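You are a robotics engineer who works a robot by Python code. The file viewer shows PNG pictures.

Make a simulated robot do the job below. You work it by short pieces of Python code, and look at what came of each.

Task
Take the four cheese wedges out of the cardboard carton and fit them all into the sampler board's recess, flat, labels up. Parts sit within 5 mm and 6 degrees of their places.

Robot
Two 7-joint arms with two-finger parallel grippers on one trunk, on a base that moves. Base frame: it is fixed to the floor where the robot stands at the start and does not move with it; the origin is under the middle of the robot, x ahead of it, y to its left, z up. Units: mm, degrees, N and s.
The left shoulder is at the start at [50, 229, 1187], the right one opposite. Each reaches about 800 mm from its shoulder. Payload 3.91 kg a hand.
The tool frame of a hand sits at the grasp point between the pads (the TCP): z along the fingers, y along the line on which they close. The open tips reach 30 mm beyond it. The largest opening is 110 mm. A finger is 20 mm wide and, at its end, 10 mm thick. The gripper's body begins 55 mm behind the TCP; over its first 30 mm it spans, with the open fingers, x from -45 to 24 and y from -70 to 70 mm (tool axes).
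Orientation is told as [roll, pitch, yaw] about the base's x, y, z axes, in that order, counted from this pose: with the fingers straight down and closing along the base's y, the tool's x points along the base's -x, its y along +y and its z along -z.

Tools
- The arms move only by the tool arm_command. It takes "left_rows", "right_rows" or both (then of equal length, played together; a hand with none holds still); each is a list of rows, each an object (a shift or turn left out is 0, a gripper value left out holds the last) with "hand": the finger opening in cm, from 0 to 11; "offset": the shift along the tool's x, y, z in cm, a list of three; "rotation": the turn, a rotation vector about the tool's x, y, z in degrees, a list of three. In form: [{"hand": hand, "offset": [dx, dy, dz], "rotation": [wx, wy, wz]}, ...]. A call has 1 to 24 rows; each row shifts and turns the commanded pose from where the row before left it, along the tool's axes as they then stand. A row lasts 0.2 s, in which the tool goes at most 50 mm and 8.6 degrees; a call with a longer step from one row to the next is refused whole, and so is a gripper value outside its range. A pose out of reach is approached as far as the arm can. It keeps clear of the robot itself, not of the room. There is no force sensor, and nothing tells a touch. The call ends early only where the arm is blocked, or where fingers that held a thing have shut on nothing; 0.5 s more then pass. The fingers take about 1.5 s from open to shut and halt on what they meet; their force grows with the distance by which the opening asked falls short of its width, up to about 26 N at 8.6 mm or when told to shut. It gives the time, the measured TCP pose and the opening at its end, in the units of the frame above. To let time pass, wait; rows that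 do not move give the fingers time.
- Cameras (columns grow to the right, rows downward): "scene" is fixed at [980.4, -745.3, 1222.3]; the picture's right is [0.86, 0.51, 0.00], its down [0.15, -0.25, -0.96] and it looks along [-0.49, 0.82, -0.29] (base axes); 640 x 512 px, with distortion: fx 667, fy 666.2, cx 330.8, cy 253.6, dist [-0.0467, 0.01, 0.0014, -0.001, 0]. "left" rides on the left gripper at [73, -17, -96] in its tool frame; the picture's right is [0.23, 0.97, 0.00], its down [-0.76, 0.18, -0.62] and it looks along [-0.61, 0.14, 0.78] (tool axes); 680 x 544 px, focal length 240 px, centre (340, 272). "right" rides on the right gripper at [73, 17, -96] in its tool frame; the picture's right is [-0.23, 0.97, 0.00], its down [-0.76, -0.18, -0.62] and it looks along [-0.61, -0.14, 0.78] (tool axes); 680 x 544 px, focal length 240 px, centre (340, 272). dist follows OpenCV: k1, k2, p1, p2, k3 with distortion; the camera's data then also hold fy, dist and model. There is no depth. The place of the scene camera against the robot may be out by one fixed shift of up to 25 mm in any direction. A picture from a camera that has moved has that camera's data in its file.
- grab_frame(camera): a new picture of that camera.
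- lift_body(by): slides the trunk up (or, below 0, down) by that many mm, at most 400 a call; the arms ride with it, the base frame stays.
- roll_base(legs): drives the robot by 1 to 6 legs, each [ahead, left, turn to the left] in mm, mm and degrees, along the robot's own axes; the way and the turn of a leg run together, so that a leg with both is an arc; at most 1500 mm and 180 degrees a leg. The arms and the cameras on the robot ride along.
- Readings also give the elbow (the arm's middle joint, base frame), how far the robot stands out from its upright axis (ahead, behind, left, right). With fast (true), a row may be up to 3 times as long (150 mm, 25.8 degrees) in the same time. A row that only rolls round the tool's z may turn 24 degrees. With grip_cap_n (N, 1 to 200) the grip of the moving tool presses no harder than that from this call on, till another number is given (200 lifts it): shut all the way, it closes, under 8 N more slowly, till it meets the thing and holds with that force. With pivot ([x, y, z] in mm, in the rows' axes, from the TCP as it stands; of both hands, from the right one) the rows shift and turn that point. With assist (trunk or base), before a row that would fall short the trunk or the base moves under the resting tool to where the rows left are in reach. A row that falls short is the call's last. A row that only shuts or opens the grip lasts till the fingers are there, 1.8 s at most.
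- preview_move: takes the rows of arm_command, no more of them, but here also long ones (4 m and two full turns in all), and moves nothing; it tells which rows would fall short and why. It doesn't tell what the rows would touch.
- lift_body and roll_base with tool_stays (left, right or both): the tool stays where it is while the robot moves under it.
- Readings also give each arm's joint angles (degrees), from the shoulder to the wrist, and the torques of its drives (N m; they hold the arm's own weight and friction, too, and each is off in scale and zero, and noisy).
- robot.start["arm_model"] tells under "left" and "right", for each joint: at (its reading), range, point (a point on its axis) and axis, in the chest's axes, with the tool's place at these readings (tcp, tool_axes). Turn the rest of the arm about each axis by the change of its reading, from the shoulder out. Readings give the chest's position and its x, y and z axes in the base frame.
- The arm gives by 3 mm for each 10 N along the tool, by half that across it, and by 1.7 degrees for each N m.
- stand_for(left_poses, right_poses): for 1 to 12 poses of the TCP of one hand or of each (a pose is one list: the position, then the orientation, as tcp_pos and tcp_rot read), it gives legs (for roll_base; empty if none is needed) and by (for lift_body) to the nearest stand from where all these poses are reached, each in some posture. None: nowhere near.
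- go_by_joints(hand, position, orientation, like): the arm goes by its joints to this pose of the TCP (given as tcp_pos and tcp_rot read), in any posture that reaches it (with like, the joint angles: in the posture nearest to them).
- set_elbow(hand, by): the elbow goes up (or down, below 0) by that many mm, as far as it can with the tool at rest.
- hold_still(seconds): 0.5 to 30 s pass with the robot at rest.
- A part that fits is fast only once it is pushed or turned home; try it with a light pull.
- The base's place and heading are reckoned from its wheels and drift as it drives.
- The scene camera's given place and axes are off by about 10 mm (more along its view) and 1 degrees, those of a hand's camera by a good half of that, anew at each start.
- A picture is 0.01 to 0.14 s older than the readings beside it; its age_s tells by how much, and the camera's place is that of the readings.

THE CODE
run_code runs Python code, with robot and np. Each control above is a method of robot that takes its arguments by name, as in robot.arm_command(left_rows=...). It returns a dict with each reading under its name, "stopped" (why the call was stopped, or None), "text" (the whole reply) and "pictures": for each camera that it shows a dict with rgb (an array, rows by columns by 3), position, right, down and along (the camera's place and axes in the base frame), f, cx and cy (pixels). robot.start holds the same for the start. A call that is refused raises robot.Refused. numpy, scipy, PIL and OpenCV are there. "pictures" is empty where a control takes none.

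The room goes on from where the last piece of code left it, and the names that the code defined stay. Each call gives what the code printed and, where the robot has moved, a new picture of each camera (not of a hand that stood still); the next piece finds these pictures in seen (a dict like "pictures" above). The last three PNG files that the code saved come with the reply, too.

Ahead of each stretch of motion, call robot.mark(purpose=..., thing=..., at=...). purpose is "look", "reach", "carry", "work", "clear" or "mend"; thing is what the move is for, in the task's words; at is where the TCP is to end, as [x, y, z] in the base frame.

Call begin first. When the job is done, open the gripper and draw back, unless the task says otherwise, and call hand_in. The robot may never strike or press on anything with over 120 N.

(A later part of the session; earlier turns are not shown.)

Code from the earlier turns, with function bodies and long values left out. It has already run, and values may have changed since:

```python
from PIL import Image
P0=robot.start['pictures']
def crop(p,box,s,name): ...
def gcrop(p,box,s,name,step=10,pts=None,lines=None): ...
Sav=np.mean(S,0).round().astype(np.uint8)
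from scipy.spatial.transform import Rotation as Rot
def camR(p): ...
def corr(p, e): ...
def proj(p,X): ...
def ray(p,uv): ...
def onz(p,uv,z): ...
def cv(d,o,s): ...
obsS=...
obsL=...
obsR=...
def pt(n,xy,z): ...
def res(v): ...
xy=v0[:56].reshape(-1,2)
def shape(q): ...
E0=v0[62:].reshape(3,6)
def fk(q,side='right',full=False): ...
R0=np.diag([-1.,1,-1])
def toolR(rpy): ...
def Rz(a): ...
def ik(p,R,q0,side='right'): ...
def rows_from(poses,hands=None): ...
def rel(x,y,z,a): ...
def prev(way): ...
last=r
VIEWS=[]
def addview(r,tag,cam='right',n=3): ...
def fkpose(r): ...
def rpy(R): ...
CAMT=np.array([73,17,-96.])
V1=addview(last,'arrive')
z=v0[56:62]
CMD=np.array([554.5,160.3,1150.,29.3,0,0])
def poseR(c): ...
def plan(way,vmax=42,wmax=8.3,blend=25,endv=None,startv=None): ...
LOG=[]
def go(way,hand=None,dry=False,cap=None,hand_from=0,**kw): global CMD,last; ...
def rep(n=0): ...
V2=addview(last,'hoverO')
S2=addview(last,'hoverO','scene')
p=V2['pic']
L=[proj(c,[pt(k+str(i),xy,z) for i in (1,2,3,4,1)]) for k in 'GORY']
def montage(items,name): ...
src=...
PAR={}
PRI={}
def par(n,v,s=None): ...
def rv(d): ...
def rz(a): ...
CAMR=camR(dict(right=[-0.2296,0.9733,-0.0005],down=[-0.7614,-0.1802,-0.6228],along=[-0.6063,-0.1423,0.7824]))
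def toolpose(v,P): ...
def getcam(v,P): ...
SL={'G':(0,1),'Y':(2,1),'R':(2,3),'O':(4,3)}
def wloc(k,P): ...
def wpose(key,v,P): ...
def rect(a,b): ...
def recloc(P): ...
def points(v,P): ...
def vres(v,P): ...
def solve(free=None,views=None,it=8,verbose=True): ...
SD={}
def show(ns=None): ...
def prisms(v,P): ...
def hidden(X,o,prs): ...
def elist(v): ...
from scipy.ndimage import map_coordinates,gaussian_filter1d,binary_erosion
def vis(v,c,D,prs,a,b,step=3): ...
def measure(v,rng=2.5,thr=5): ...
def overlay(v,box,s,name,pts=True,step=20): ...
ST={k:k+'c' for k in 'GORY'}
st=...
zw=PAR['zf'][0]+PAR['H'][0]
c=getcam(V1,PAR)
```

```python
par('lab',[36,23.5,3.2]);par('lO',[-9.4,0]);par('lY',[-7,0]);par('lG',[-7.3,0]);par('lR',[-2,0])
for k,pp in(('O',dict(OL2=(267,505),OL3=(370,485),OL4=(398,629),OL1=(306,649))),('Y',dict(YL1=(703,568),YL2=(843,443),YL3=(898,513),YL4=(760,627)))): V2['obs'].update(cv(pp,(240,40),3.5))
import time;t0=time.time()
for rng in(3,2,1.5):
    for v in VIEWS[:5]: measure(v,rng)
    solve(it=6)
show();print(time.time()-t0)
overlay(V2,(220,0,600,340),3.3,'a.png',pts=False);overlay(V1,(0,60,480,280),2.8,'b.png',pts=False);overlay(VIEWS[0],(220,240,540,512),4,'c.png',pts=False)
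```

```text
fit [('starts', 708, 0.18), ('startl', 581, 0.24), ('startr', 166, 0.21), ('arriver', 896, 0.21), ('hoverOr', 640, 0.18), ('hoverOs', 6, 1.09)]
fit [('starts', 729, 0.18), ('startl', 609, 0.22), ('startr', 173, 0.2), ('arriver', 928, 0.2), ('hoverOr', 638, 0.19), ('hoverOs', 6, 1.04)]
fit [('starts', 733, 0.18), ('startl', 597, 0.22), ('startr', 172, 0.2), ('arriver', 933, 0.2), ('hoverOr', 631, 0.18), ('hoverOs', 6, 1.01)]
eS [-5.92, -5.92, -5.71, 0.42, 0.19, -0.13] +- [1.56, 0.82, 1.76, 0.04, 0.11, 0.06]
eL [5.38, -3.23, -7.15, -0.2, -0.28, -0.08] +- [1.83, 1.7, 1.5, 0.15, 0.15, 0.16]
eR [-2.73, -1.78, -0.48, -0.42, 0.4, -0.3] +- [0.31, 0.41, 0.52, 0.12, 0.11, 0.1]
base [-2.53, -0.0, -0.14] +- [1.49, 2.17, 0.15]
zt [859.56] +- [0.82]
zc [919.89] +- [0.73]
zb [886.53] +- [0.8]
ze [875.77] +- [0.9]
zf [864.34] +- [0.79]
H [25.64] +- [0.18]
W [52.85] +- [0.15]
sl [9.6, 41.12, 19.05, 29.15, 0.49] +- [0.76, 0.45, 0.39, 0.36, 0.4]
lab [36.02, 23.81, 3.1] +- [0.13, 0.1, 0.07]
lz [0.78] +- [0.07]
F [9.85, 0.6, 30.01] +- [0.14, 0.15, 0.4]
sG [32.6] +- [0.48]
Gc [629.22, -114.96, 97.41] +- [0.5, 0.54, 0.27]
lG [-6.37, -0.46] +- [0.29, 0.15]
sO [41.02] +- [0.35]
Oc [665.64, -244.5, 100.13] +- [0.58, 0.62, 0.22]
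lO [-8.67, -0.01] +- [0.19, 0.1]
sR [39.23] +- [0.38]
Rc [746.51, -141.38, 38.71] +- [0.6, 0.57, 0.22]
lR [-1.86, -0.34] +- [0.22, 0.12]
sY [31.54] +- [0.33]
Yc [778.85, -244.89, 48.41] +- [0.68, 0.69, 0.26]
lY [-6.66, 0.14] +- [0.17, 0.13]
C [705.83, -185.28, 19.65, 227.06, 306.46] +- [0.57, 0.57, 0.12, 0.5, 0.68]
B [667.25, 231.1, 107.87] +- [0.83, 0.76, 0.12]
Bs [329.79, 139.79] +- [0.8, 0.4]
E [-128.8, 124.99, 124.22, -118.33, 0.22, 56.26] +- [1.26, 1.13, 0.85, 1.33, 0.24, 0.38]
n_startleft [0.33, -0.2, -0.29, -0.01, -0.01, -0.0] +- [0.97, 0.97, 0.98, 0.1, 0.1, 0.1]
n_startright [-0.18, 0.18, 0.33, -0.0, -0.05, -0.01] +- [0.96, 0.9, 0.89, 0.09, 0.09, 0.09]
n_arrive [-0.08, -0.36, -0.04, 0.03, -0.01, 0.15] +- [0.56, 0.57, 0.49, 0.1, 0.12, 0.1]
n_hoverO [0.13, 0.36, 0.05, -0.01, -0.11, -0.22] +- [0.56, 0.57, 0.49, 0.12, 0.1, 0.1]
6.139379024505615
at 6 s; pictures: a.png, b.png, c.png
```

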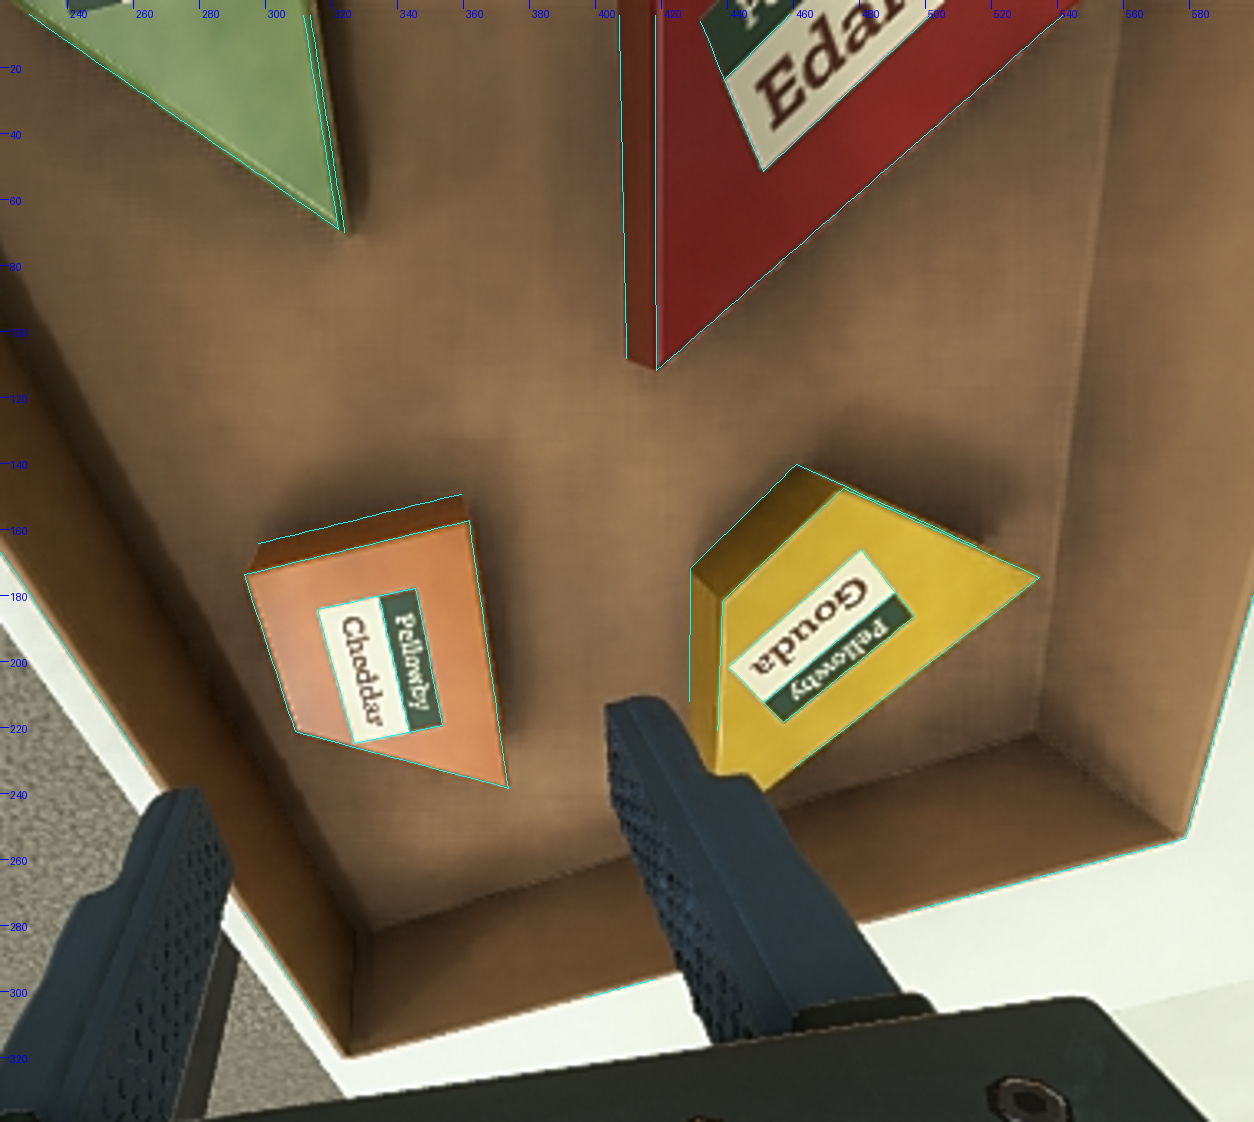

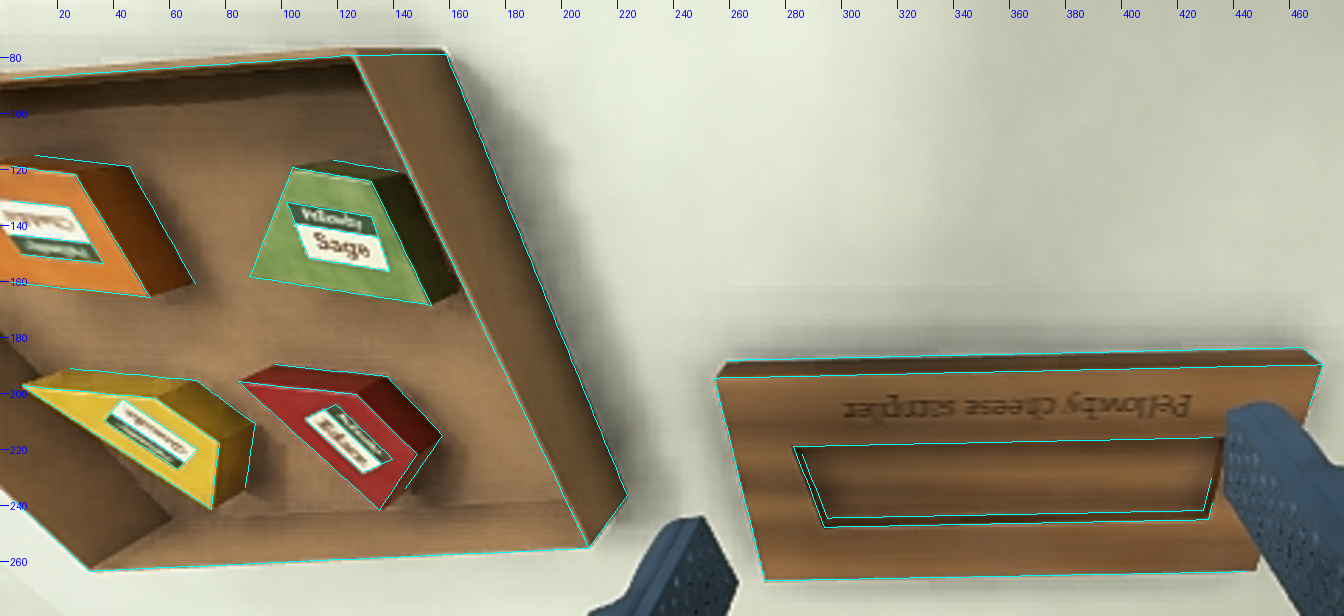

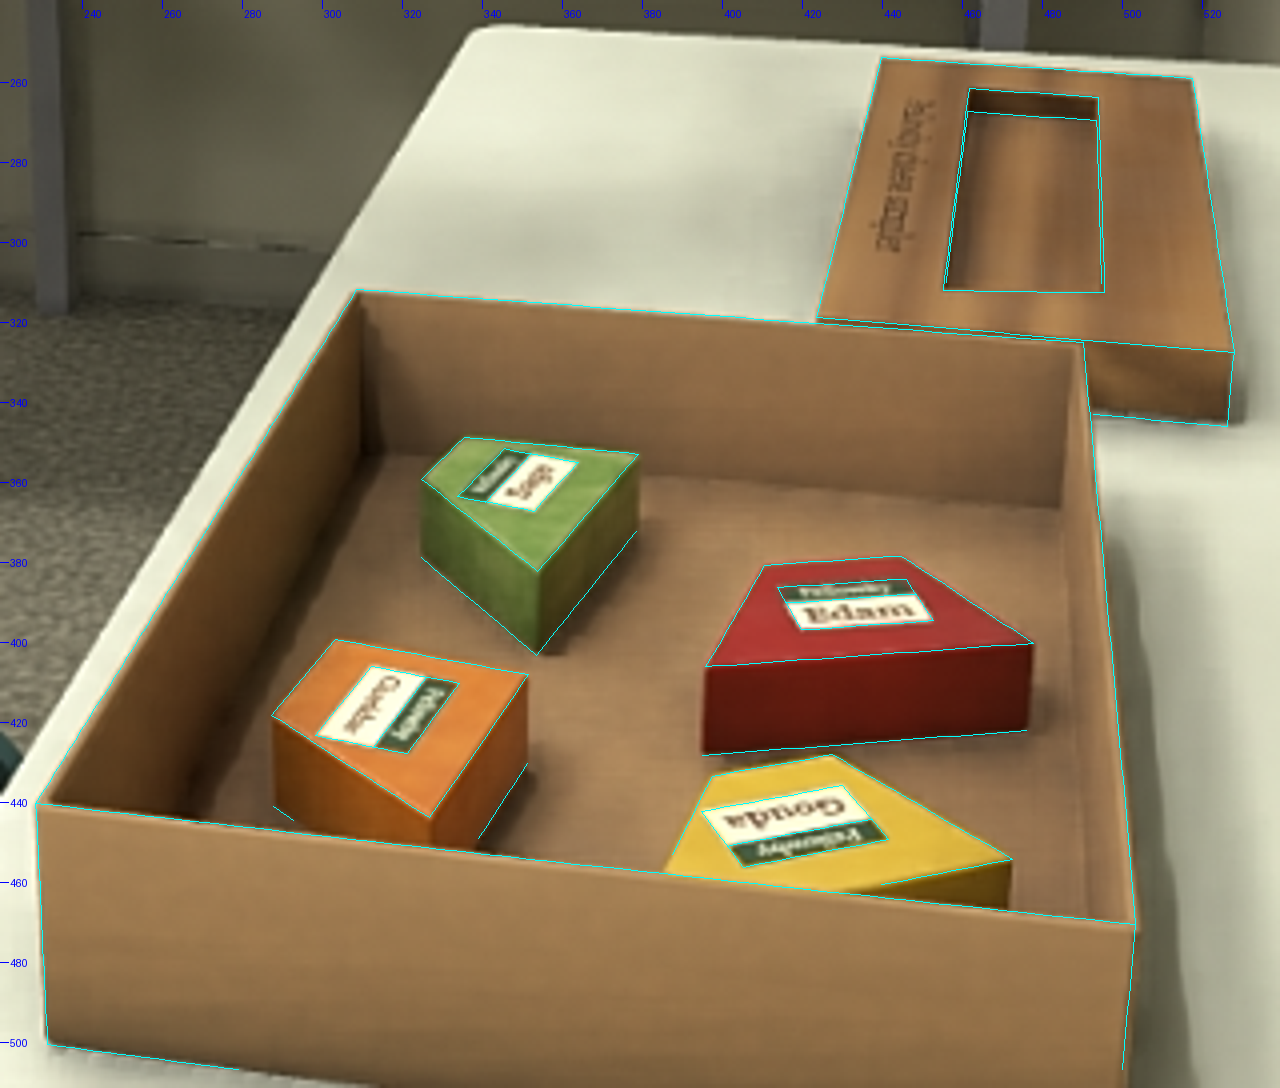

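```python
def grasp_pt(k,dx):
    q=PAR[k+'c']; return (np.r_[q[:2],0]+rz(q[2])@[dx,0,0])[:2],q[2]
def snap(tag,cams=('right',),sig=(.6,.6,.6,.15,.15,.15)):
    par('n_'+tag,np.zeros(6),sig); out=[]
    for c in cams:
        v=addview(last,tag,c); v['cmd']=CMD.copy(); v['st']=dict(ST); out.append(v)
    return out[0] if len(out)==1 else out
def track(v,free,rngs=(4,2.5,1.5)):
    for rng in rngs:
        measure(v,rng); solve(['n_'+v['tag']]+free,[v],verbose=rng==rngs[-1])
    show(['n_'+v['tag']]+free)
g,a=grasp_pt('O',-6); print(g,a)
robot.mark(purpose='reach',thing='Cheddar cheese wedge',at=[g[0],g[1],908.5])
go([(g[0]+.3,g[1],950,a-180),(g[0]+.3,g[1],908.5,a-180)],hand=61,vmax=22,blend=12)
V3=snap('atO'); track(V3,[]); overlay(V3,(200,100,520,360),4,'a.png',pts=False)
```

```text
[ 666.7 -250.4] 100.12505141665282
5 rows t 6.9 cmd [ 667.  -250.4  908.5  -79.9    0.     0. ] 
 meas [666.5, -250.3, 908.5] [-0.1, -0.1, -79.5] fk [ 667.6 -248.1  909.1] [0.03, -0.01, -79.54] w 61.0 
 q [77.9, 103.6, -97.0, 97.5, -89.6, 71.0, -77.5] tau [2.49, 3.45, 6.05, -0.4, -0.09, -0.18, 0.01] chest [139.1, 127.7, 1187.7] [-407.0, 96.0]
fit [('atOr', 626, 0.14)]
n_atO [0.86, 0.87, 0.62, -0.03, 0.12, 0.17] +- [0.04, 0.07, 0.08, 0.06, 0.05, 0.03]
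at 7 s; pictures: scene, right, a.png
```

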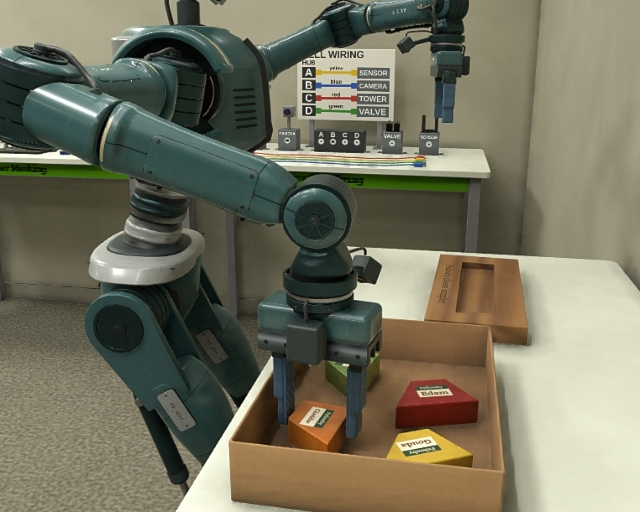

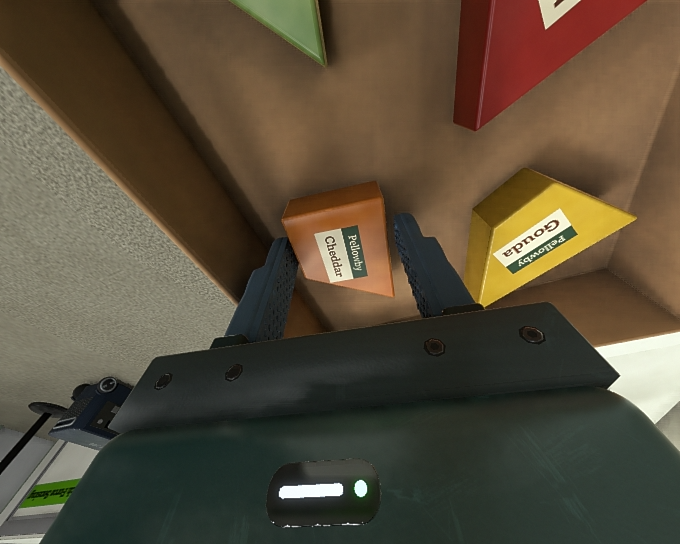

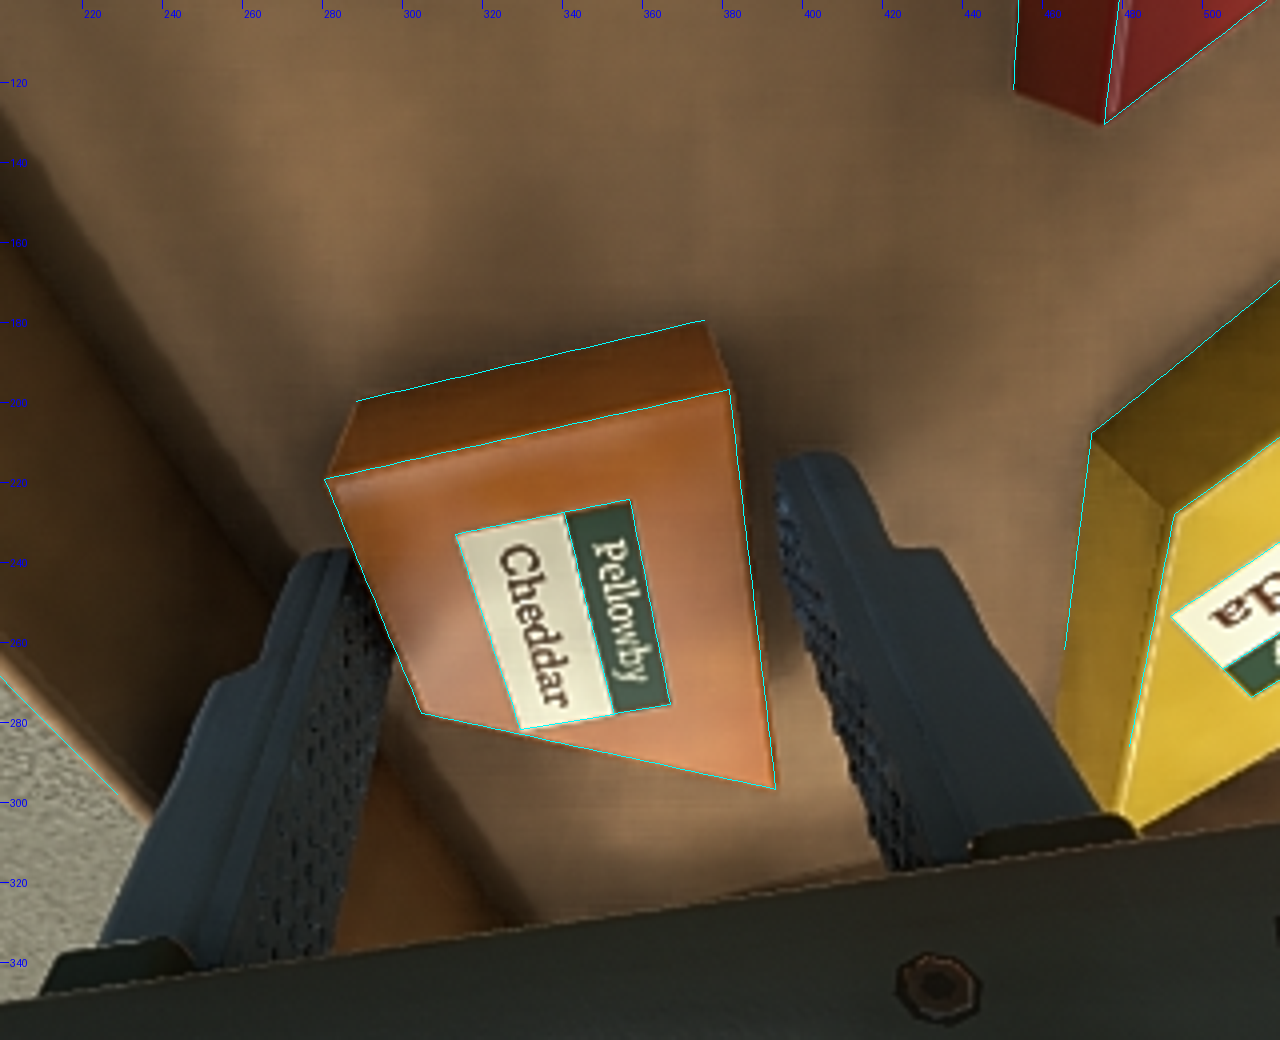

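```python
def grip(w,cap=None):
    global last
    a={} if cap is None else {'grip_cap_n':cap}
    last=robot.arm_command(right_rows=[{'hand':w/10}],**a); rep(1); print(last['stopped'])
def held(k,v):
    t,R=toolpose(v,PAR); R=R@R0; tw,Rw=wpose(k+'c',v,PAR); d=R.T@(tw-t); M=R.T@Rw
    par(k+'h',[d[0],0,np.round(np.degrees(np.arctan2(M[1,0],M[0,0]))/180)*180,d[2],0,0],[3,2,2,2,2,2]); ST[k]=k+'h'
robot.mark(purpose='reach',thing='Cheddar cheese wedge',at=CMD[:3].tolist())
grip(0,16); held('O',V3)
V4=snap('gripO',sig=(1,1,1,.2,.2,.2)); track(V4,['Oh'])
solve(); show(['eR','zt','zb','ze','zf','H','W','sl','lab','lz','B','E','sG','sY','sR','sO'])
def slots(gaps=None,P=PAR):
    x1,x2,x3,x4,yc,w=P['E']; lo=(x1+x4)/2; hi=(x2+x3)/2; ext={}
    for k in 'GYRO':
        s=P['s'+k][0];a,b=P['sl'][list(SL[k])]; m,p=(s+b)/2,(s+a)/2
        ext[k]=(p,m) if k in'GR' else (m,p)
    free=hi-lo-sum(sum(e) for e in ext.values()); g=np.ones(5)/5 if gaps is None else np.array(gaps)/np.sum(gaps)
    x=lo;o={}
    for k,gi in zip('GYRO',g): x+=gi*free+ext[k][0]; o[k]=x; x+=ext[k][1]
    return o,free,ext
print(slots())
```

```text
1 rows t 7.8 cmd [ 667.  -250.4  908.5  -79.9    0.     0. ] 
 meas [666.5, -250.3, 908.5] [-0.1, -0.1, -80.1] fk [ 667.3 -248.8  908.8] [-0.05, -0.08, -80.14] w 53.8 
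 q [77.8, 103.6, -97.0, 97.4, -89.6, 71.0, -77.0] tau [2.77, 3.09, 5.98, -0.92, -0.05, -0.08, -0.01] chest [139.0, 127.8, 1187.7] [-407.0, 96.0]
None
fit [('gripOr', 612, 0.3)]
n_gripO [0.65, 0.23, 1.41, 0.41, 0.4, -0.06] +- [0.07, 0.09, 0.12, 0.08, 0.06, 0.04]
Oh [-5.4, -0.05, 179.59, -18.86, -0.5, 0.06] +- [0.16, 0.06, 0.2, 0.28, 0.56, 0.25]
fit [('starts', 733, 0.18), ('startl', 597, 0.21), ('startr', 172, 0.22), ('arriver', 933, 0.22), ('hoverOr', 631, 0.17), ('hoverOs', 6, 1.0), ('atOr', 626, 0.16), ('gripOr', 612, 0.2)]
eR [-2.46, -1.61, -0.66, -0.37, 0.31, -0.33] +- [0.27, 0.36, 0.48, 0.09, 0.09, 0.09]
zt [858.99] +- [0.69]
zb [886.0] +- [0.68]
ze [875.24] +- [0.79]
zf [863.59] +- [0.64]
H [25.9] +- [0.12]
W [52.83] +- [0.12]
sl [9.66, 41.42, 18.64, 29.2, 0.63] +- [0.74, 0.34, 0.24, 0.23, 0.23]
lab [36.05, 23.85, 3.04] +- [0.09, 0.07, 0.04]
lz [0.79] +- [0.06]
B [667.29, 231.2, 107.81] +- [0.79, 0.7, 0.11]
E [-128.95, 125.09, 124.26, -118.46, 0.22, 56.31] +- [1.26, 1.13, 0.84, 1.33, 0.24, 0.37]
sG [32.45] +- [0.46]
sY [31.78] +- [0.2]
sR [39.63] +- [0.31]
sO [40.98] +- [0.22]
({'G': np.float64(-100.8247479677564), 'Y': np.float64(-25.46550916346547), 'R': np.float64(30.7070349433833), 'O': np.float64(102.04275896818281)}, np.float64(9.113895862429843), {'G': (np.float64(21.05636071999232), np.float64(36.935203952025304)), 'Y': (np.float64(36.601255679779655), np.float64(25.212268788572032)), 'R': (np.float64(29.137496145790767), np.float64(34.41981363943604)), 'O': (np.float64(35.093131212877495), np.float64(20.807614756870162))})
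at 8 s; pictures: scene, right
```

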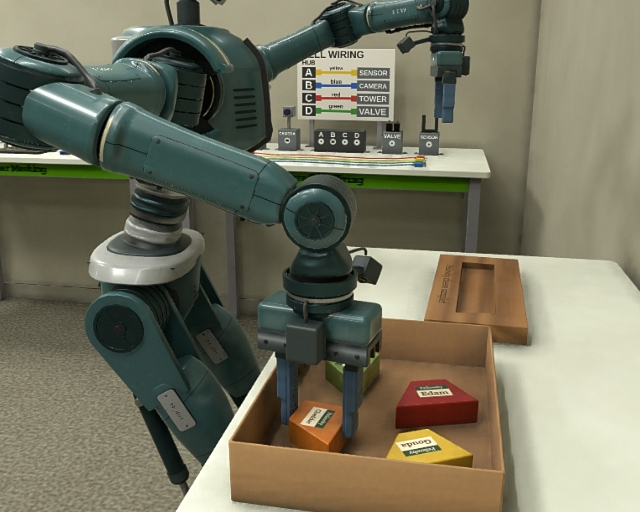

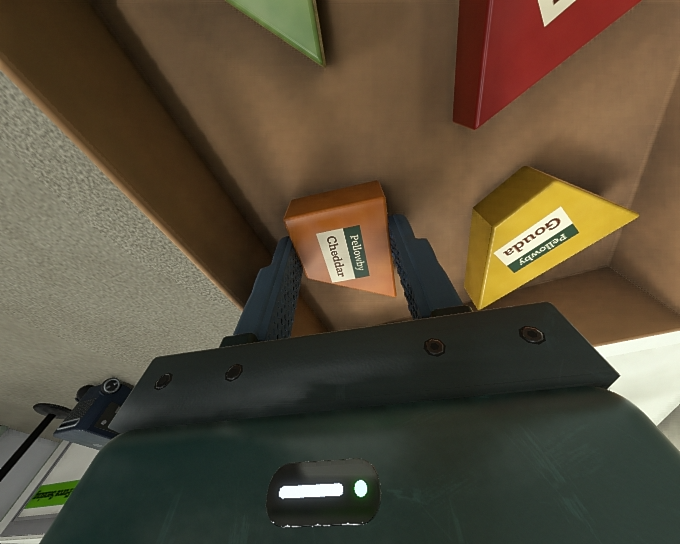

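```python
gcrop(V4['pic'],(260,165,430,315),7,'a.png')
S4=addview(last,'gripO','scene'); S4['cmd']=CMD.copy(); S4['st']=dict(ST)
D=points(S4,PAR); gcrop(S4['pic'],(265,380,385,465),10,'b.png',pts=proj(getcam(S4,PAR),[D[n] for n in('F1','F2','F3','F4','O1','O2','O3','O4')]))
show(['Oh','F','n_gripO','n_atO','n_hoverO','n_arrive'])
```

```text
Oh [-5.29, -0.1, 179.49, -19.19, -0.7, -0.08] +- [0.28, 0.15, 0.23, 0.56, 0.57, 0.28]
F [9.85, 0.66, 30.01] +- [0.14, 0.15, 0.39]
n_gripO [0.09, -0.23, 0.84, 0.4, 0.27, -0.1] +- [0.39, 0.39, 0.39, 0.11, 0.1, 0.08]
n_atO [0.37, 0.41, 0.15, -0.09, 0.05, 0.13] +- [0.38, 0.39, 0.37, 0.1, 0.08, 0.08]
n_hoverO [-0.23, -0.06, -0.29, -0.1, -0.13, -0.26] +- [0.39, 0.39, 0.36, 0.1, 0.09, 0.08]
n_arrive [-0.12, -0.27, -0.25, 0.13, -0.01, 0.12] +- [0.55, 0.55, 0.46, 0.08, 0.1, 0.08]
at 8 s; pictures: a.png, b.png
```

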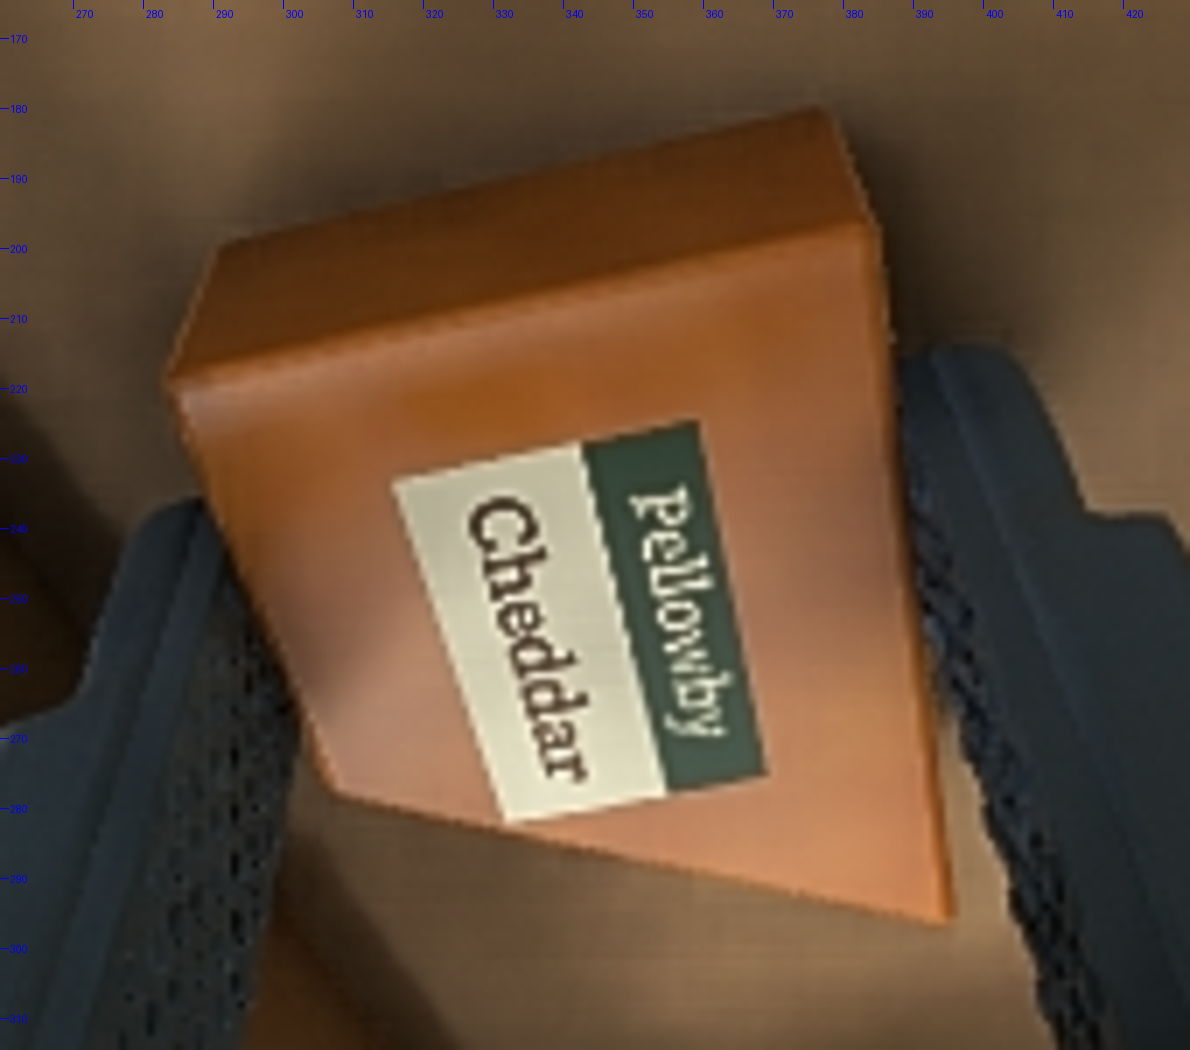

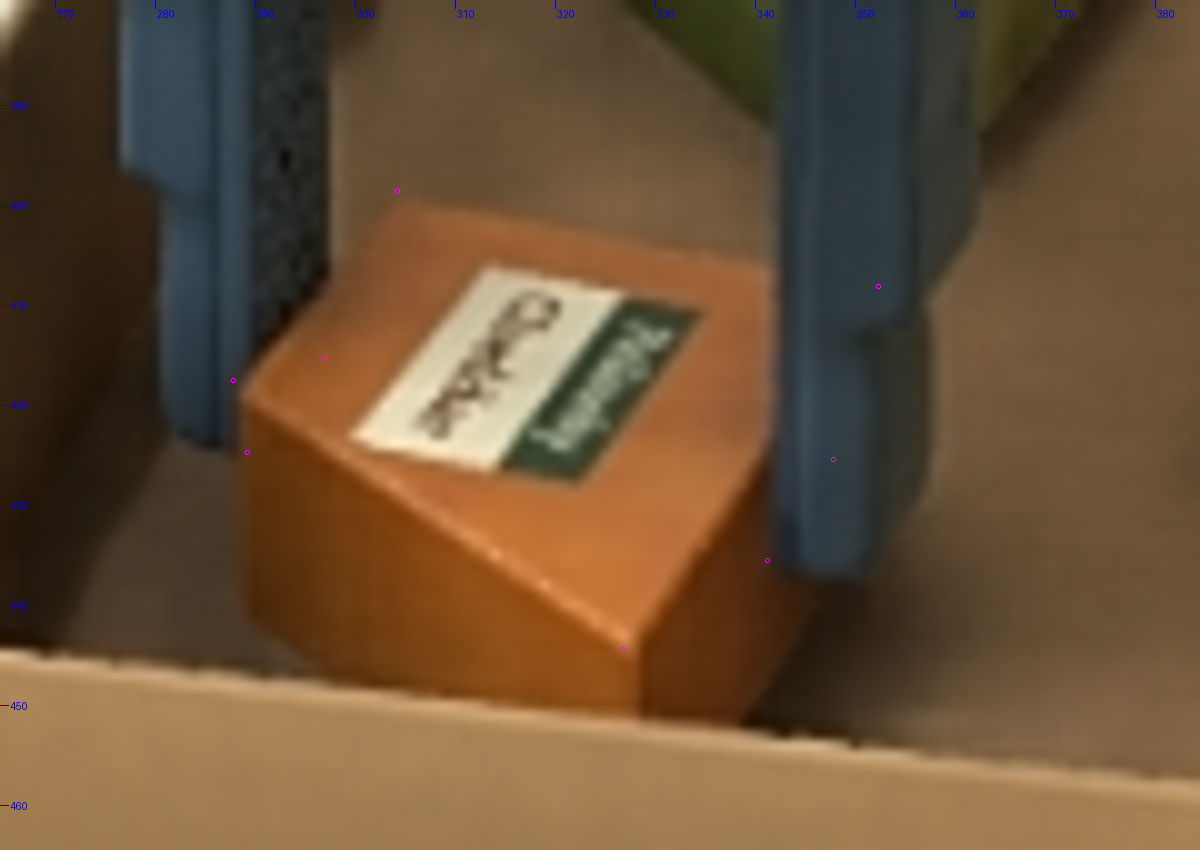

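```python
BK='B'
def target(k,xs,dy=0,yaw_near=None):
    # tool pose (x,y,z seated,yaw) that puts held wedge k at xs along the recess
    bx,by,ba=PAR[BK]; h=PAR[k+'h']; wa=ba+(180 if k in'GR' else 0)
    c=np.array([bx,by,0])+rz(ba)@[xs,PAR['E'][4]+dy,0]; yaw=wa-h[2]
    n=CMD[3] if yaw_near is None else yaw_near; yaw=n+(yaw-n+180)%360-180
    t=c-rz(yaw)@[h[0],h[1],0]; return np.array([t[0],t[1],PAR['ze'][0]+PAR['H'][0]-h[3],yaw])
T=target('O',slots()[0]['O']); print(T)
robot.mark(purpose='carry',thing='Cheddar cheese wedge',at=T[:3].tolist())
go([(CMD[0]+2,CMD[1],990,CMD[3]),(T[0]+3,T[1]-60,985,T[3]),(T[0],T[1],945,T[3])],blend=35,vmax=46)
V5,S5=snap('overO',('right','scene')); track(V5,['Oh']); overlay(V5,(120,0,560,340),3,'a.png',pts=False); gcrop(V5['pic'],(240,130,440,330),6,'b.png')
```

```text
[637.6 323.3 920.3 -71.7]
16 rows t 11.6 cmd [637.6 323.3 945.  -71.7   0.    0. ] 
 meas [636.6, 321.6, 943.1] [0.3, -0.2, -71.7] fk [637.6 324.6 944.7] [0.21, -0.09, -71.68] w 53.5 
 q [83.2, 18.8, -89.2, 75.0, -96.1, 87.0, -22.7] tau [14.39, 0.61, 6.59, 0.29, -0.08, -0.14, 0.02] chest [139.0, 127.7, 1187.7] [-407.0, 96.0]
fit [('overOr', 276, 0.18)]
n_overO [1.82, 0.4, -0.84, 0.08, -0.18, -0.04] +- [0.2, 0.16, 0.18, 0.13, 0.13, 0.07]
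Oh [-5.44, -0.11, 179.96, -18.71, 0.36, 0.2] +- [0.16, 0.06, 0.22, 0.28, 0.58, 0.24]
at 12 s; pictures: scene, right, a.png, b.png
```

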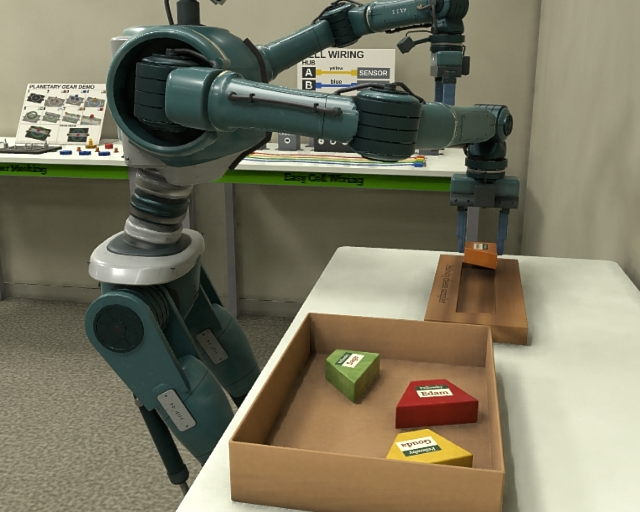

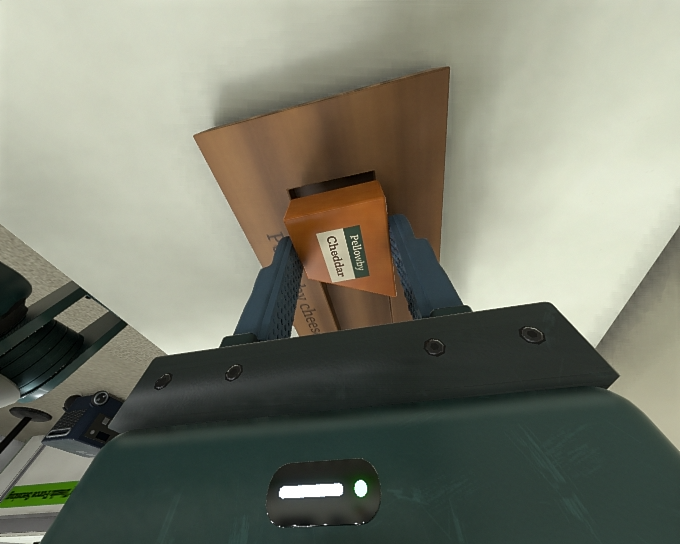

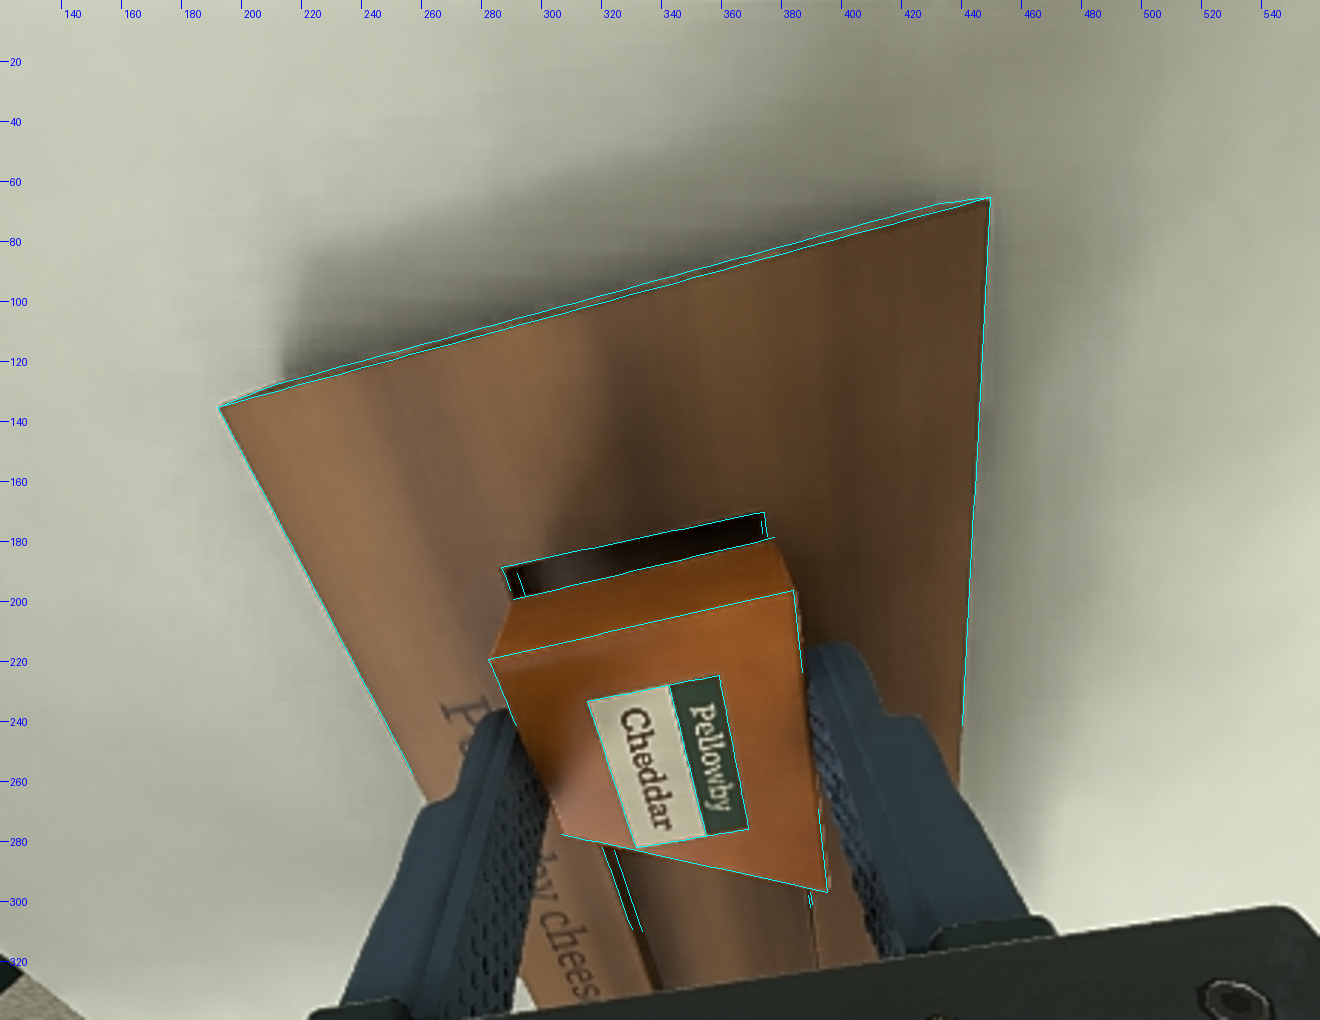

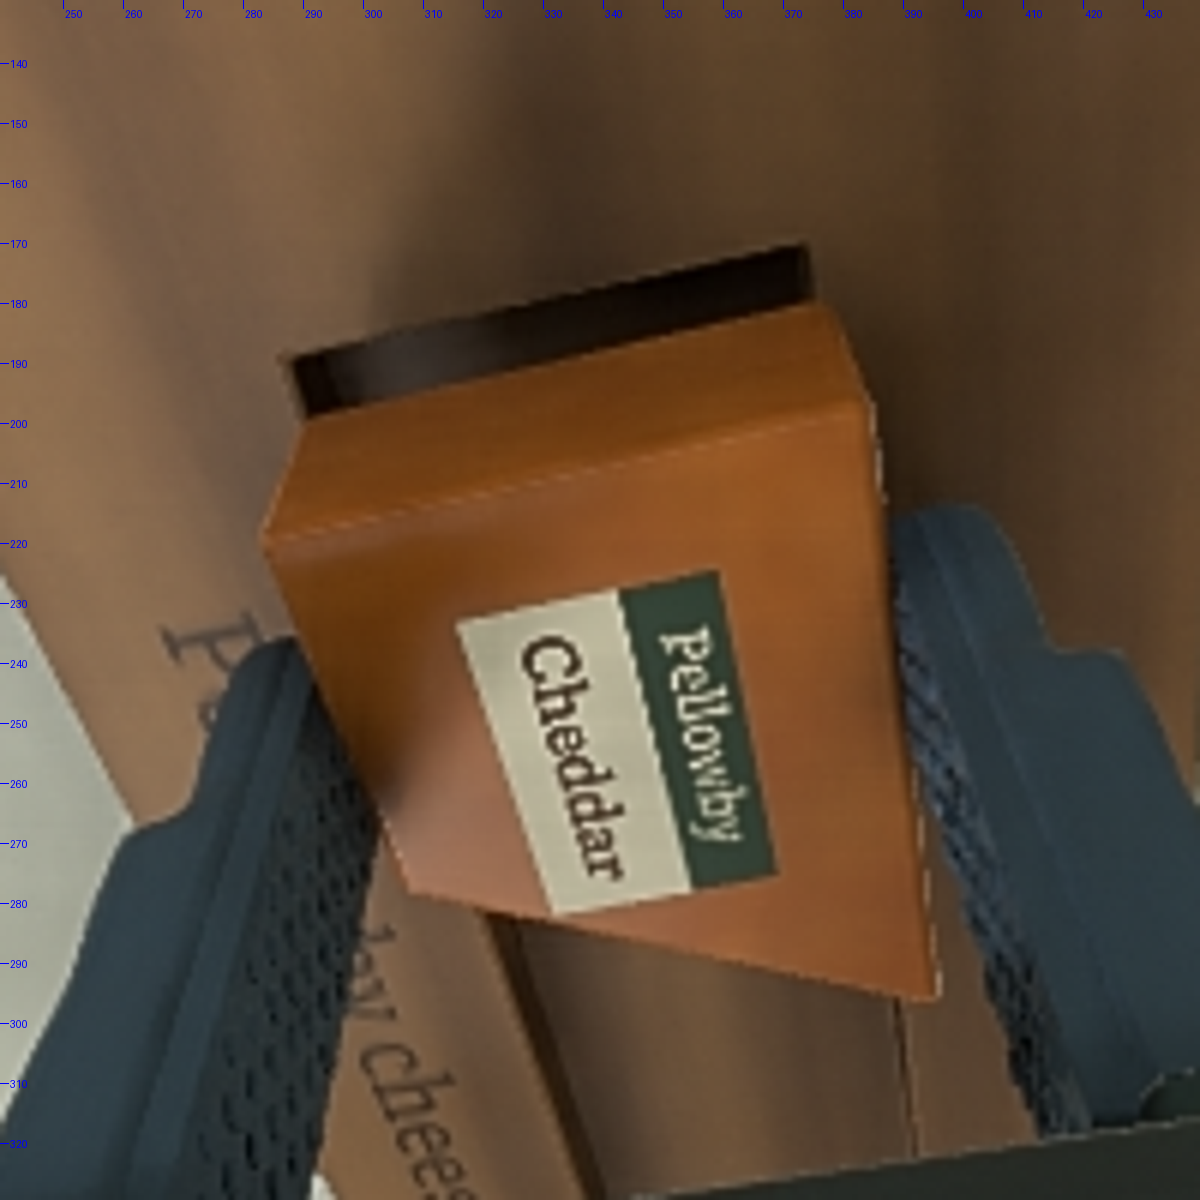

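```python
def gaps(k,v,delta=None):
    D=points(v,PAR); bx,by,ba=PAR[BK]; f=lambda n:((np.array([D[n+str(i)+'b'] for i in(1,2,3,4)])-[bx,by,0])@rz(ba))
    q=f(k); E=f('E'); print(k,'bottom corners in board frame',q.round(2).tolist())
    t,R=wpose(v['st'][k],v,PAR); print(' centre',((t-[bx,by,0])@rz(ba)).round(2).tolist(),'angle',round((np.degrees(np.arctan2(R[1,0],R[0,0]))-ba+90)%180-90,2),'up in board frame (deg)',np.degrees(R[:,2]@rz(ba))[:2].round(2).tolist())
    def sd(q,a,b):
        d=(b-a)[:2];d/=np.linalg.norm(d); return (q[:,:2]-a[:2])@[d[1],-d[0]]
    print(' to walls (near,+end,far,-end)',[np.sort(sd(q,E[i],E[(i+1)%4]))[:2].round(2).tolist() for i in range(4)])
    for j in v['st']:
        if j!=k and v['st'][j][1]=='p':
            o=f(j); g=[np.sort(-sd(q,o[i],o[(i+1)%4]))[:2] for i in range(4)]; print(' to',j,max(g,key=lambda a:a[0]).round(2).tolist())
par('Oh0',PAR['Oh'],[3,2,2,2,2,2]); V4['st']['O']='Oh0'; S4['st']['O']='Oh0'
for i in range(2):
    for v in (V3,V4,S4,V5): measure(v,2)
    solve()
show(['eR','eS','zt','zb','ze','zf','H','W','B','Bs','E','Oh','Oh0','n_overO','n_gripO']); gaps('O',V5); print(slots()[:2])
print([(e[0],e[1],len(e[2])) for e in V5['edges']])
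c=getcam(V5,PAR); bx,by,ba=PAR['B']
print((onz(c,np.array([(292,357),(806,242),(306,418),(815,298),(477,912),(585,1195),(905,1000),(920,1155)])/6+[239.5,129.5],PAR['zb'][0])-[bx,by,0])@rz(ba))
overlay(S5,(440,215,530,300),11,'a.png',step=10)
```

```text
fit [('starts', 733, 0.17), ('startl', 597, 0.23), ('startr', 172, 0.24), ('arriver', 933, 0.22), ('hoverOr', 631, 0.18), ('hoverOs', 6, 0.97), ('atOr', 627, 0.14), ('gripOr', 612, 0.2), ('gripOs', 525, 0.19), ('overOr', 282, 0.16)]
fit [('starts', 733, 0.17), ('startl', 597, 0.23), ('startr', 172, 0.23), ('arriver', 933, 0.22), ('hoverOr', 631, 0.18), ('hoverOs', 6, 0.97), ('atOr', 631, 0.15), ('gripOr', 612, 0.2), ('gripOs', 524, 0.19), ('overOr', 285, 0.16)]
eR [-2.64, -1.53, -0.69, -0.34, 0.4, -0.41] +- [0.25, 0.35, 0.46, 0.09, 0.08, 0.08]
eS [-5.84, -5.87, -5.86, 0.42, 0.12, -0.17] +- [1.0, 0.68, 1.19, 0.03, 0.07, 0.04]
zt [859.39] +- [0.59]
zb [886.55] +- [0.58]
ze [875.57] +- [0.66]
zf [864.08] +- [0.57]
H [25.83] +- [0.11]
W [52.87] +- [0.1]
B [666.01, 231.04, 107.96] +- [0.46, 0.44, 0.08]
Bs [329.79, 139.77] +- [0.46, 0.27]
E [-129.03, 124.8, 124.28, -118.34, 0.19, 56.25] +- [1.0, 0.33, 0.3, 1.03, 0.19, 0.33]
Oh [-5.59, 0.0, 180.27, -18.34, 0.81, 0.29] +- [0.26, 0.14, 0.23, 0.54, 0.6, 0.27]
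Oh0 [-5.25, 0.02, 179.72, -19.19, -0.42, -0.09] +- [0.22, 0.13, 0.19, 0.48, 0.38, 0.2]
n_overO [0.52, -0.02, -0.57, 0.06, -0.04, -0.05] +- [0.5, 0.5, 0.38, 0.13, 0.14, 0.1]
n_gripO [0.14, -0.27, 0.87, 0.46, 0.21, -0.01] +- [0.39, 0.39, 0.33, 0.11, 0.09, 0.08]
O bottom corners in board frame [[81.31, 23.92, 899.75], [122.33, 24.33, 899.99], [123.48, -28.52, 900.79], [52.66, -29.24, 900.39]]
 centre [101.94, -1.92, 926.09] angle 0.58 up in board frame (deg) [-0.33, 0.86]
 to walls (near,+end,far,-end) [[3.98, 4.4], [0.79, 2.43], [-1.31, -0.59], [167.75, 205.82]]
({'G': np.float64(-100.83710157469692), 'Y': np.float64(-25.54505898377419), 'R': np.float64(30.60452954315447), 'O': np.float64(101.90607627895733)}, np.float64(9.042422815821823))
[('O1', 'O2', 7), ('OL1', 'OL2', 16), ('O2', 'O3', 33), ('O2b', 'O3b', 25), ('OL2', 'OL3', 11), ('O3', 'O4', 15), ('OL3', 'OL4', 15), ('O4', 'O1', 24), ('OL4', 'OL1', 8), ('OL5', 'OL6', 16), ('B1', 'B2', 22), ('B2', 'B3', 13), ('B2b', 'B3b', 13), ('B3', 'B4', 26), ('E1', 'E2', 7), ('E1b', 'E2b', 6), ('E2', 'E3', 28)]
[[124.5  27.5 886.6]
 [124.4 -27.8 886.6]
 [117.8  28.4 886.6]
 [118.6 -28.  886.6]
 [ 44.   29.3 886.6]
 [-21.4  28.4 886.6]
 [ 13.3 -28.5 886.6]
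 [-23.2 -27.8 886.6]]
at 12 s; pictures: a.png
```

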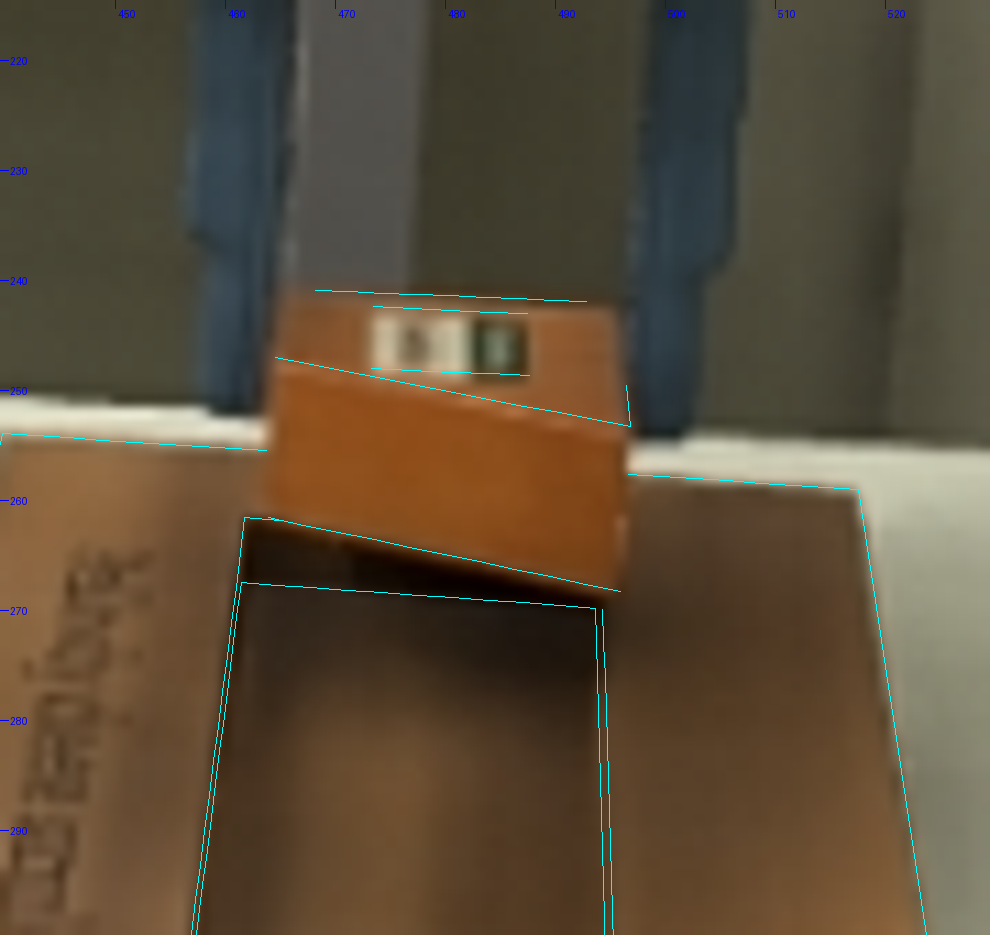

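```python
HS=np.array([3,1,.4,2,.3,2.])
for n in('Oh','Oh0'): PRI[n]=(np.array([-5.5,0,180,-19,0,0.]),HS)
PRI['sl'][1][4]=.2
for i in range(2):
    for v in (S5,V5): measure(v,2)
    solve()
show(['eR','zb','ze','zf','H','W','B','E','Oh','Oh0','n_overO','sl']); gaps('O',V5); print(slots()[:2])
def corrected(k,v,xs,dy=0):
    T=target(k,xs,dy); e=PAR['n_'+v['tag']]; return T-[e[0],e[1],e[2],e[5]]
print(corrected('O',V5,102),CMD)
```

```text
fit [('starts', 733, 0.17), ('startl', 597, 0.23), ('startr', 172, 0.24), ('arriver', 933, 0.23), ('hoverOr', 631, 0.17), ('hoverOs', 6, 1.0), ('atOr', 631, 0.14), ('gripOr', 612, 0.2), ('gripOs', 524, 0.19), ('overOr', 283, 0.17), ('overOs', 560, 0.18)]
fit [('starts', 733, 0.17), ('startl', 597, 0.23), ('startr', 172, 0.25), ('arriver', 933, 0.23), ('hoverOr', 631, 0.17), ('hoverOs', 6, 1.0), ('atOr', 631, 0.14), ('gripOr', 612, 0.2), ('gripOs', 524, 0.19), ('overOr', 285, 0.17), ('overOs', 558, 0.18)]
eR [-2.65, -1.5, -0.67, -0.32, 0.4, -0.4] +- [0.24, 0.35, 0.45, 0.09, 0.08, 0.07]
zb [886.61] +- [0.57]
ze [875.64] +- [0.64]
zf [864.12] +- [0.56]
H [25.81] +- [0.11]
W [52.88] +- [0.1]
B [665.98, 231.04, 107.96] +- [0.46, 0.44, 0.07]
E [-128.99, 124.83, 124.3, -118.33, 0.16, 56.23] +- [0.87, 0.32, 0.3, 0.91, 0.19, 0.33]
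Oh [-5.51, -0.01, 180.11, -18.66, 0.02, 0.27] +- [0.24, 0.14, 0.18, 0.52, 0.26, 0.26]
Oh0 [-5.34, -0.0, 179.93, -19.18, -0.15, -0.09] +- [0.22, 0.13, 0.16, 0.48, 0.24, 0.19]
n_overO [0.51, -0.06, -0.68, 0.08, -0.01, -0.05] +- [0.5, 0.5, 0.36, 0.13, 0.14, 0.1]
sl [9.75, 41.51, 18.78, 29.29, 0.28] +- [0.69, 0.32, 0.22, 0.2, 0.14]
O bottom corners in board frame [[81.18, 24.36, 899.72], [122.39, 24.66, 899.96], [123.05, -28.22, 900.02], [52.28, -28.74, 899.6]]
 centre [101.83, -1.9, 925.67] angle 0.42 up in board frame (deg) [-0.34, 0.06]
 to walls (near,+end,far,-end) [[3.62, 3.92], [1.24, 2.4], [-0.79, -0.27], [167.48, 205.77]]
({'G': np.float64(-100.81094414651625), 'Y': np.float64(-25.521264117659236), 'R': np.float64(30.601256537442353), 'O': np.float64(102.03772349801554)}, np.float64(8.918418850657048))
[635.6 322.8 920.8 -72.1] [637.6 323.3 945.  -71.7   0.    0. ]
at 12 s; pictures: none, as the robot has not moved
```

```python
T=corrected('O',V5,101.9)
robot.mark(purpose='carry',thing='Cheddar cheese wedge',at=T[:3].tolist())
go([(T[0],T[1],934,T[3])],vmax=12)
def both(tag,free,rngs=(3,2,1.5),sig=(1,1,1,.2,.2,.3)):
    vs=snap(tag,('right','scene'),sig)
    for rng in rngs:
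        for v in vs: measure(v,rng)
        solve(['n_'+tag]+free,vs,verbose=rng==rngs[-1])
    show(['n_'+tag]+free); return vs
V6,S6=both('mouthO',[]); gaps('O',V6); print(corrected('O',V6,101.9))
```

```text
2 rows t 12.4 cmd [635.6 322.7 934.  -72.1   0.    0. ] 
 meas [634.8, 322.5, 932.6] [0.1, -0.1, -72.1] fk [635.6 323.8 932.9] [0.09, -0.13, -72.17] w 53.5 
 q [82.1, 18.8, -89.7, 75.1, -96.8, 86.0, -22.0] tau [14.61, -0.43, 6.34, -0.13, -0.1, -0.14, 0.02] chest [139.1, 127.8, 1187.7] [-407.0, 96.0]
fit [('mouthOr', 299, 0.16), ('mouthOs', 545, 0.17)]
n_mouthO [0.88, 0.02, -0.87, 0.14, 0.03, -0.14] +- [0.23, 0.15, 0.15, 0.15, 0.17, 0.07]
O bottom corners in board frame [[81.53, 26.23, 888.51], [122.74, 26.17, 888.82], [122.93, -26.72, 888.86], [52.16, -26.6, 888.34]]
 centre [101.91, -0.22, 914.49] angle -0.09 up in board frame (deg) [-0.42, 0.04]
 to walls (near,+end,far,-end) [[2.05, 2.11], [1.38, 2.07], [1.23, 1.35], [167.76, 206.46]]
[635.2 322.7 921.  -72. ]
at 12 s; pictures: scene, right
```

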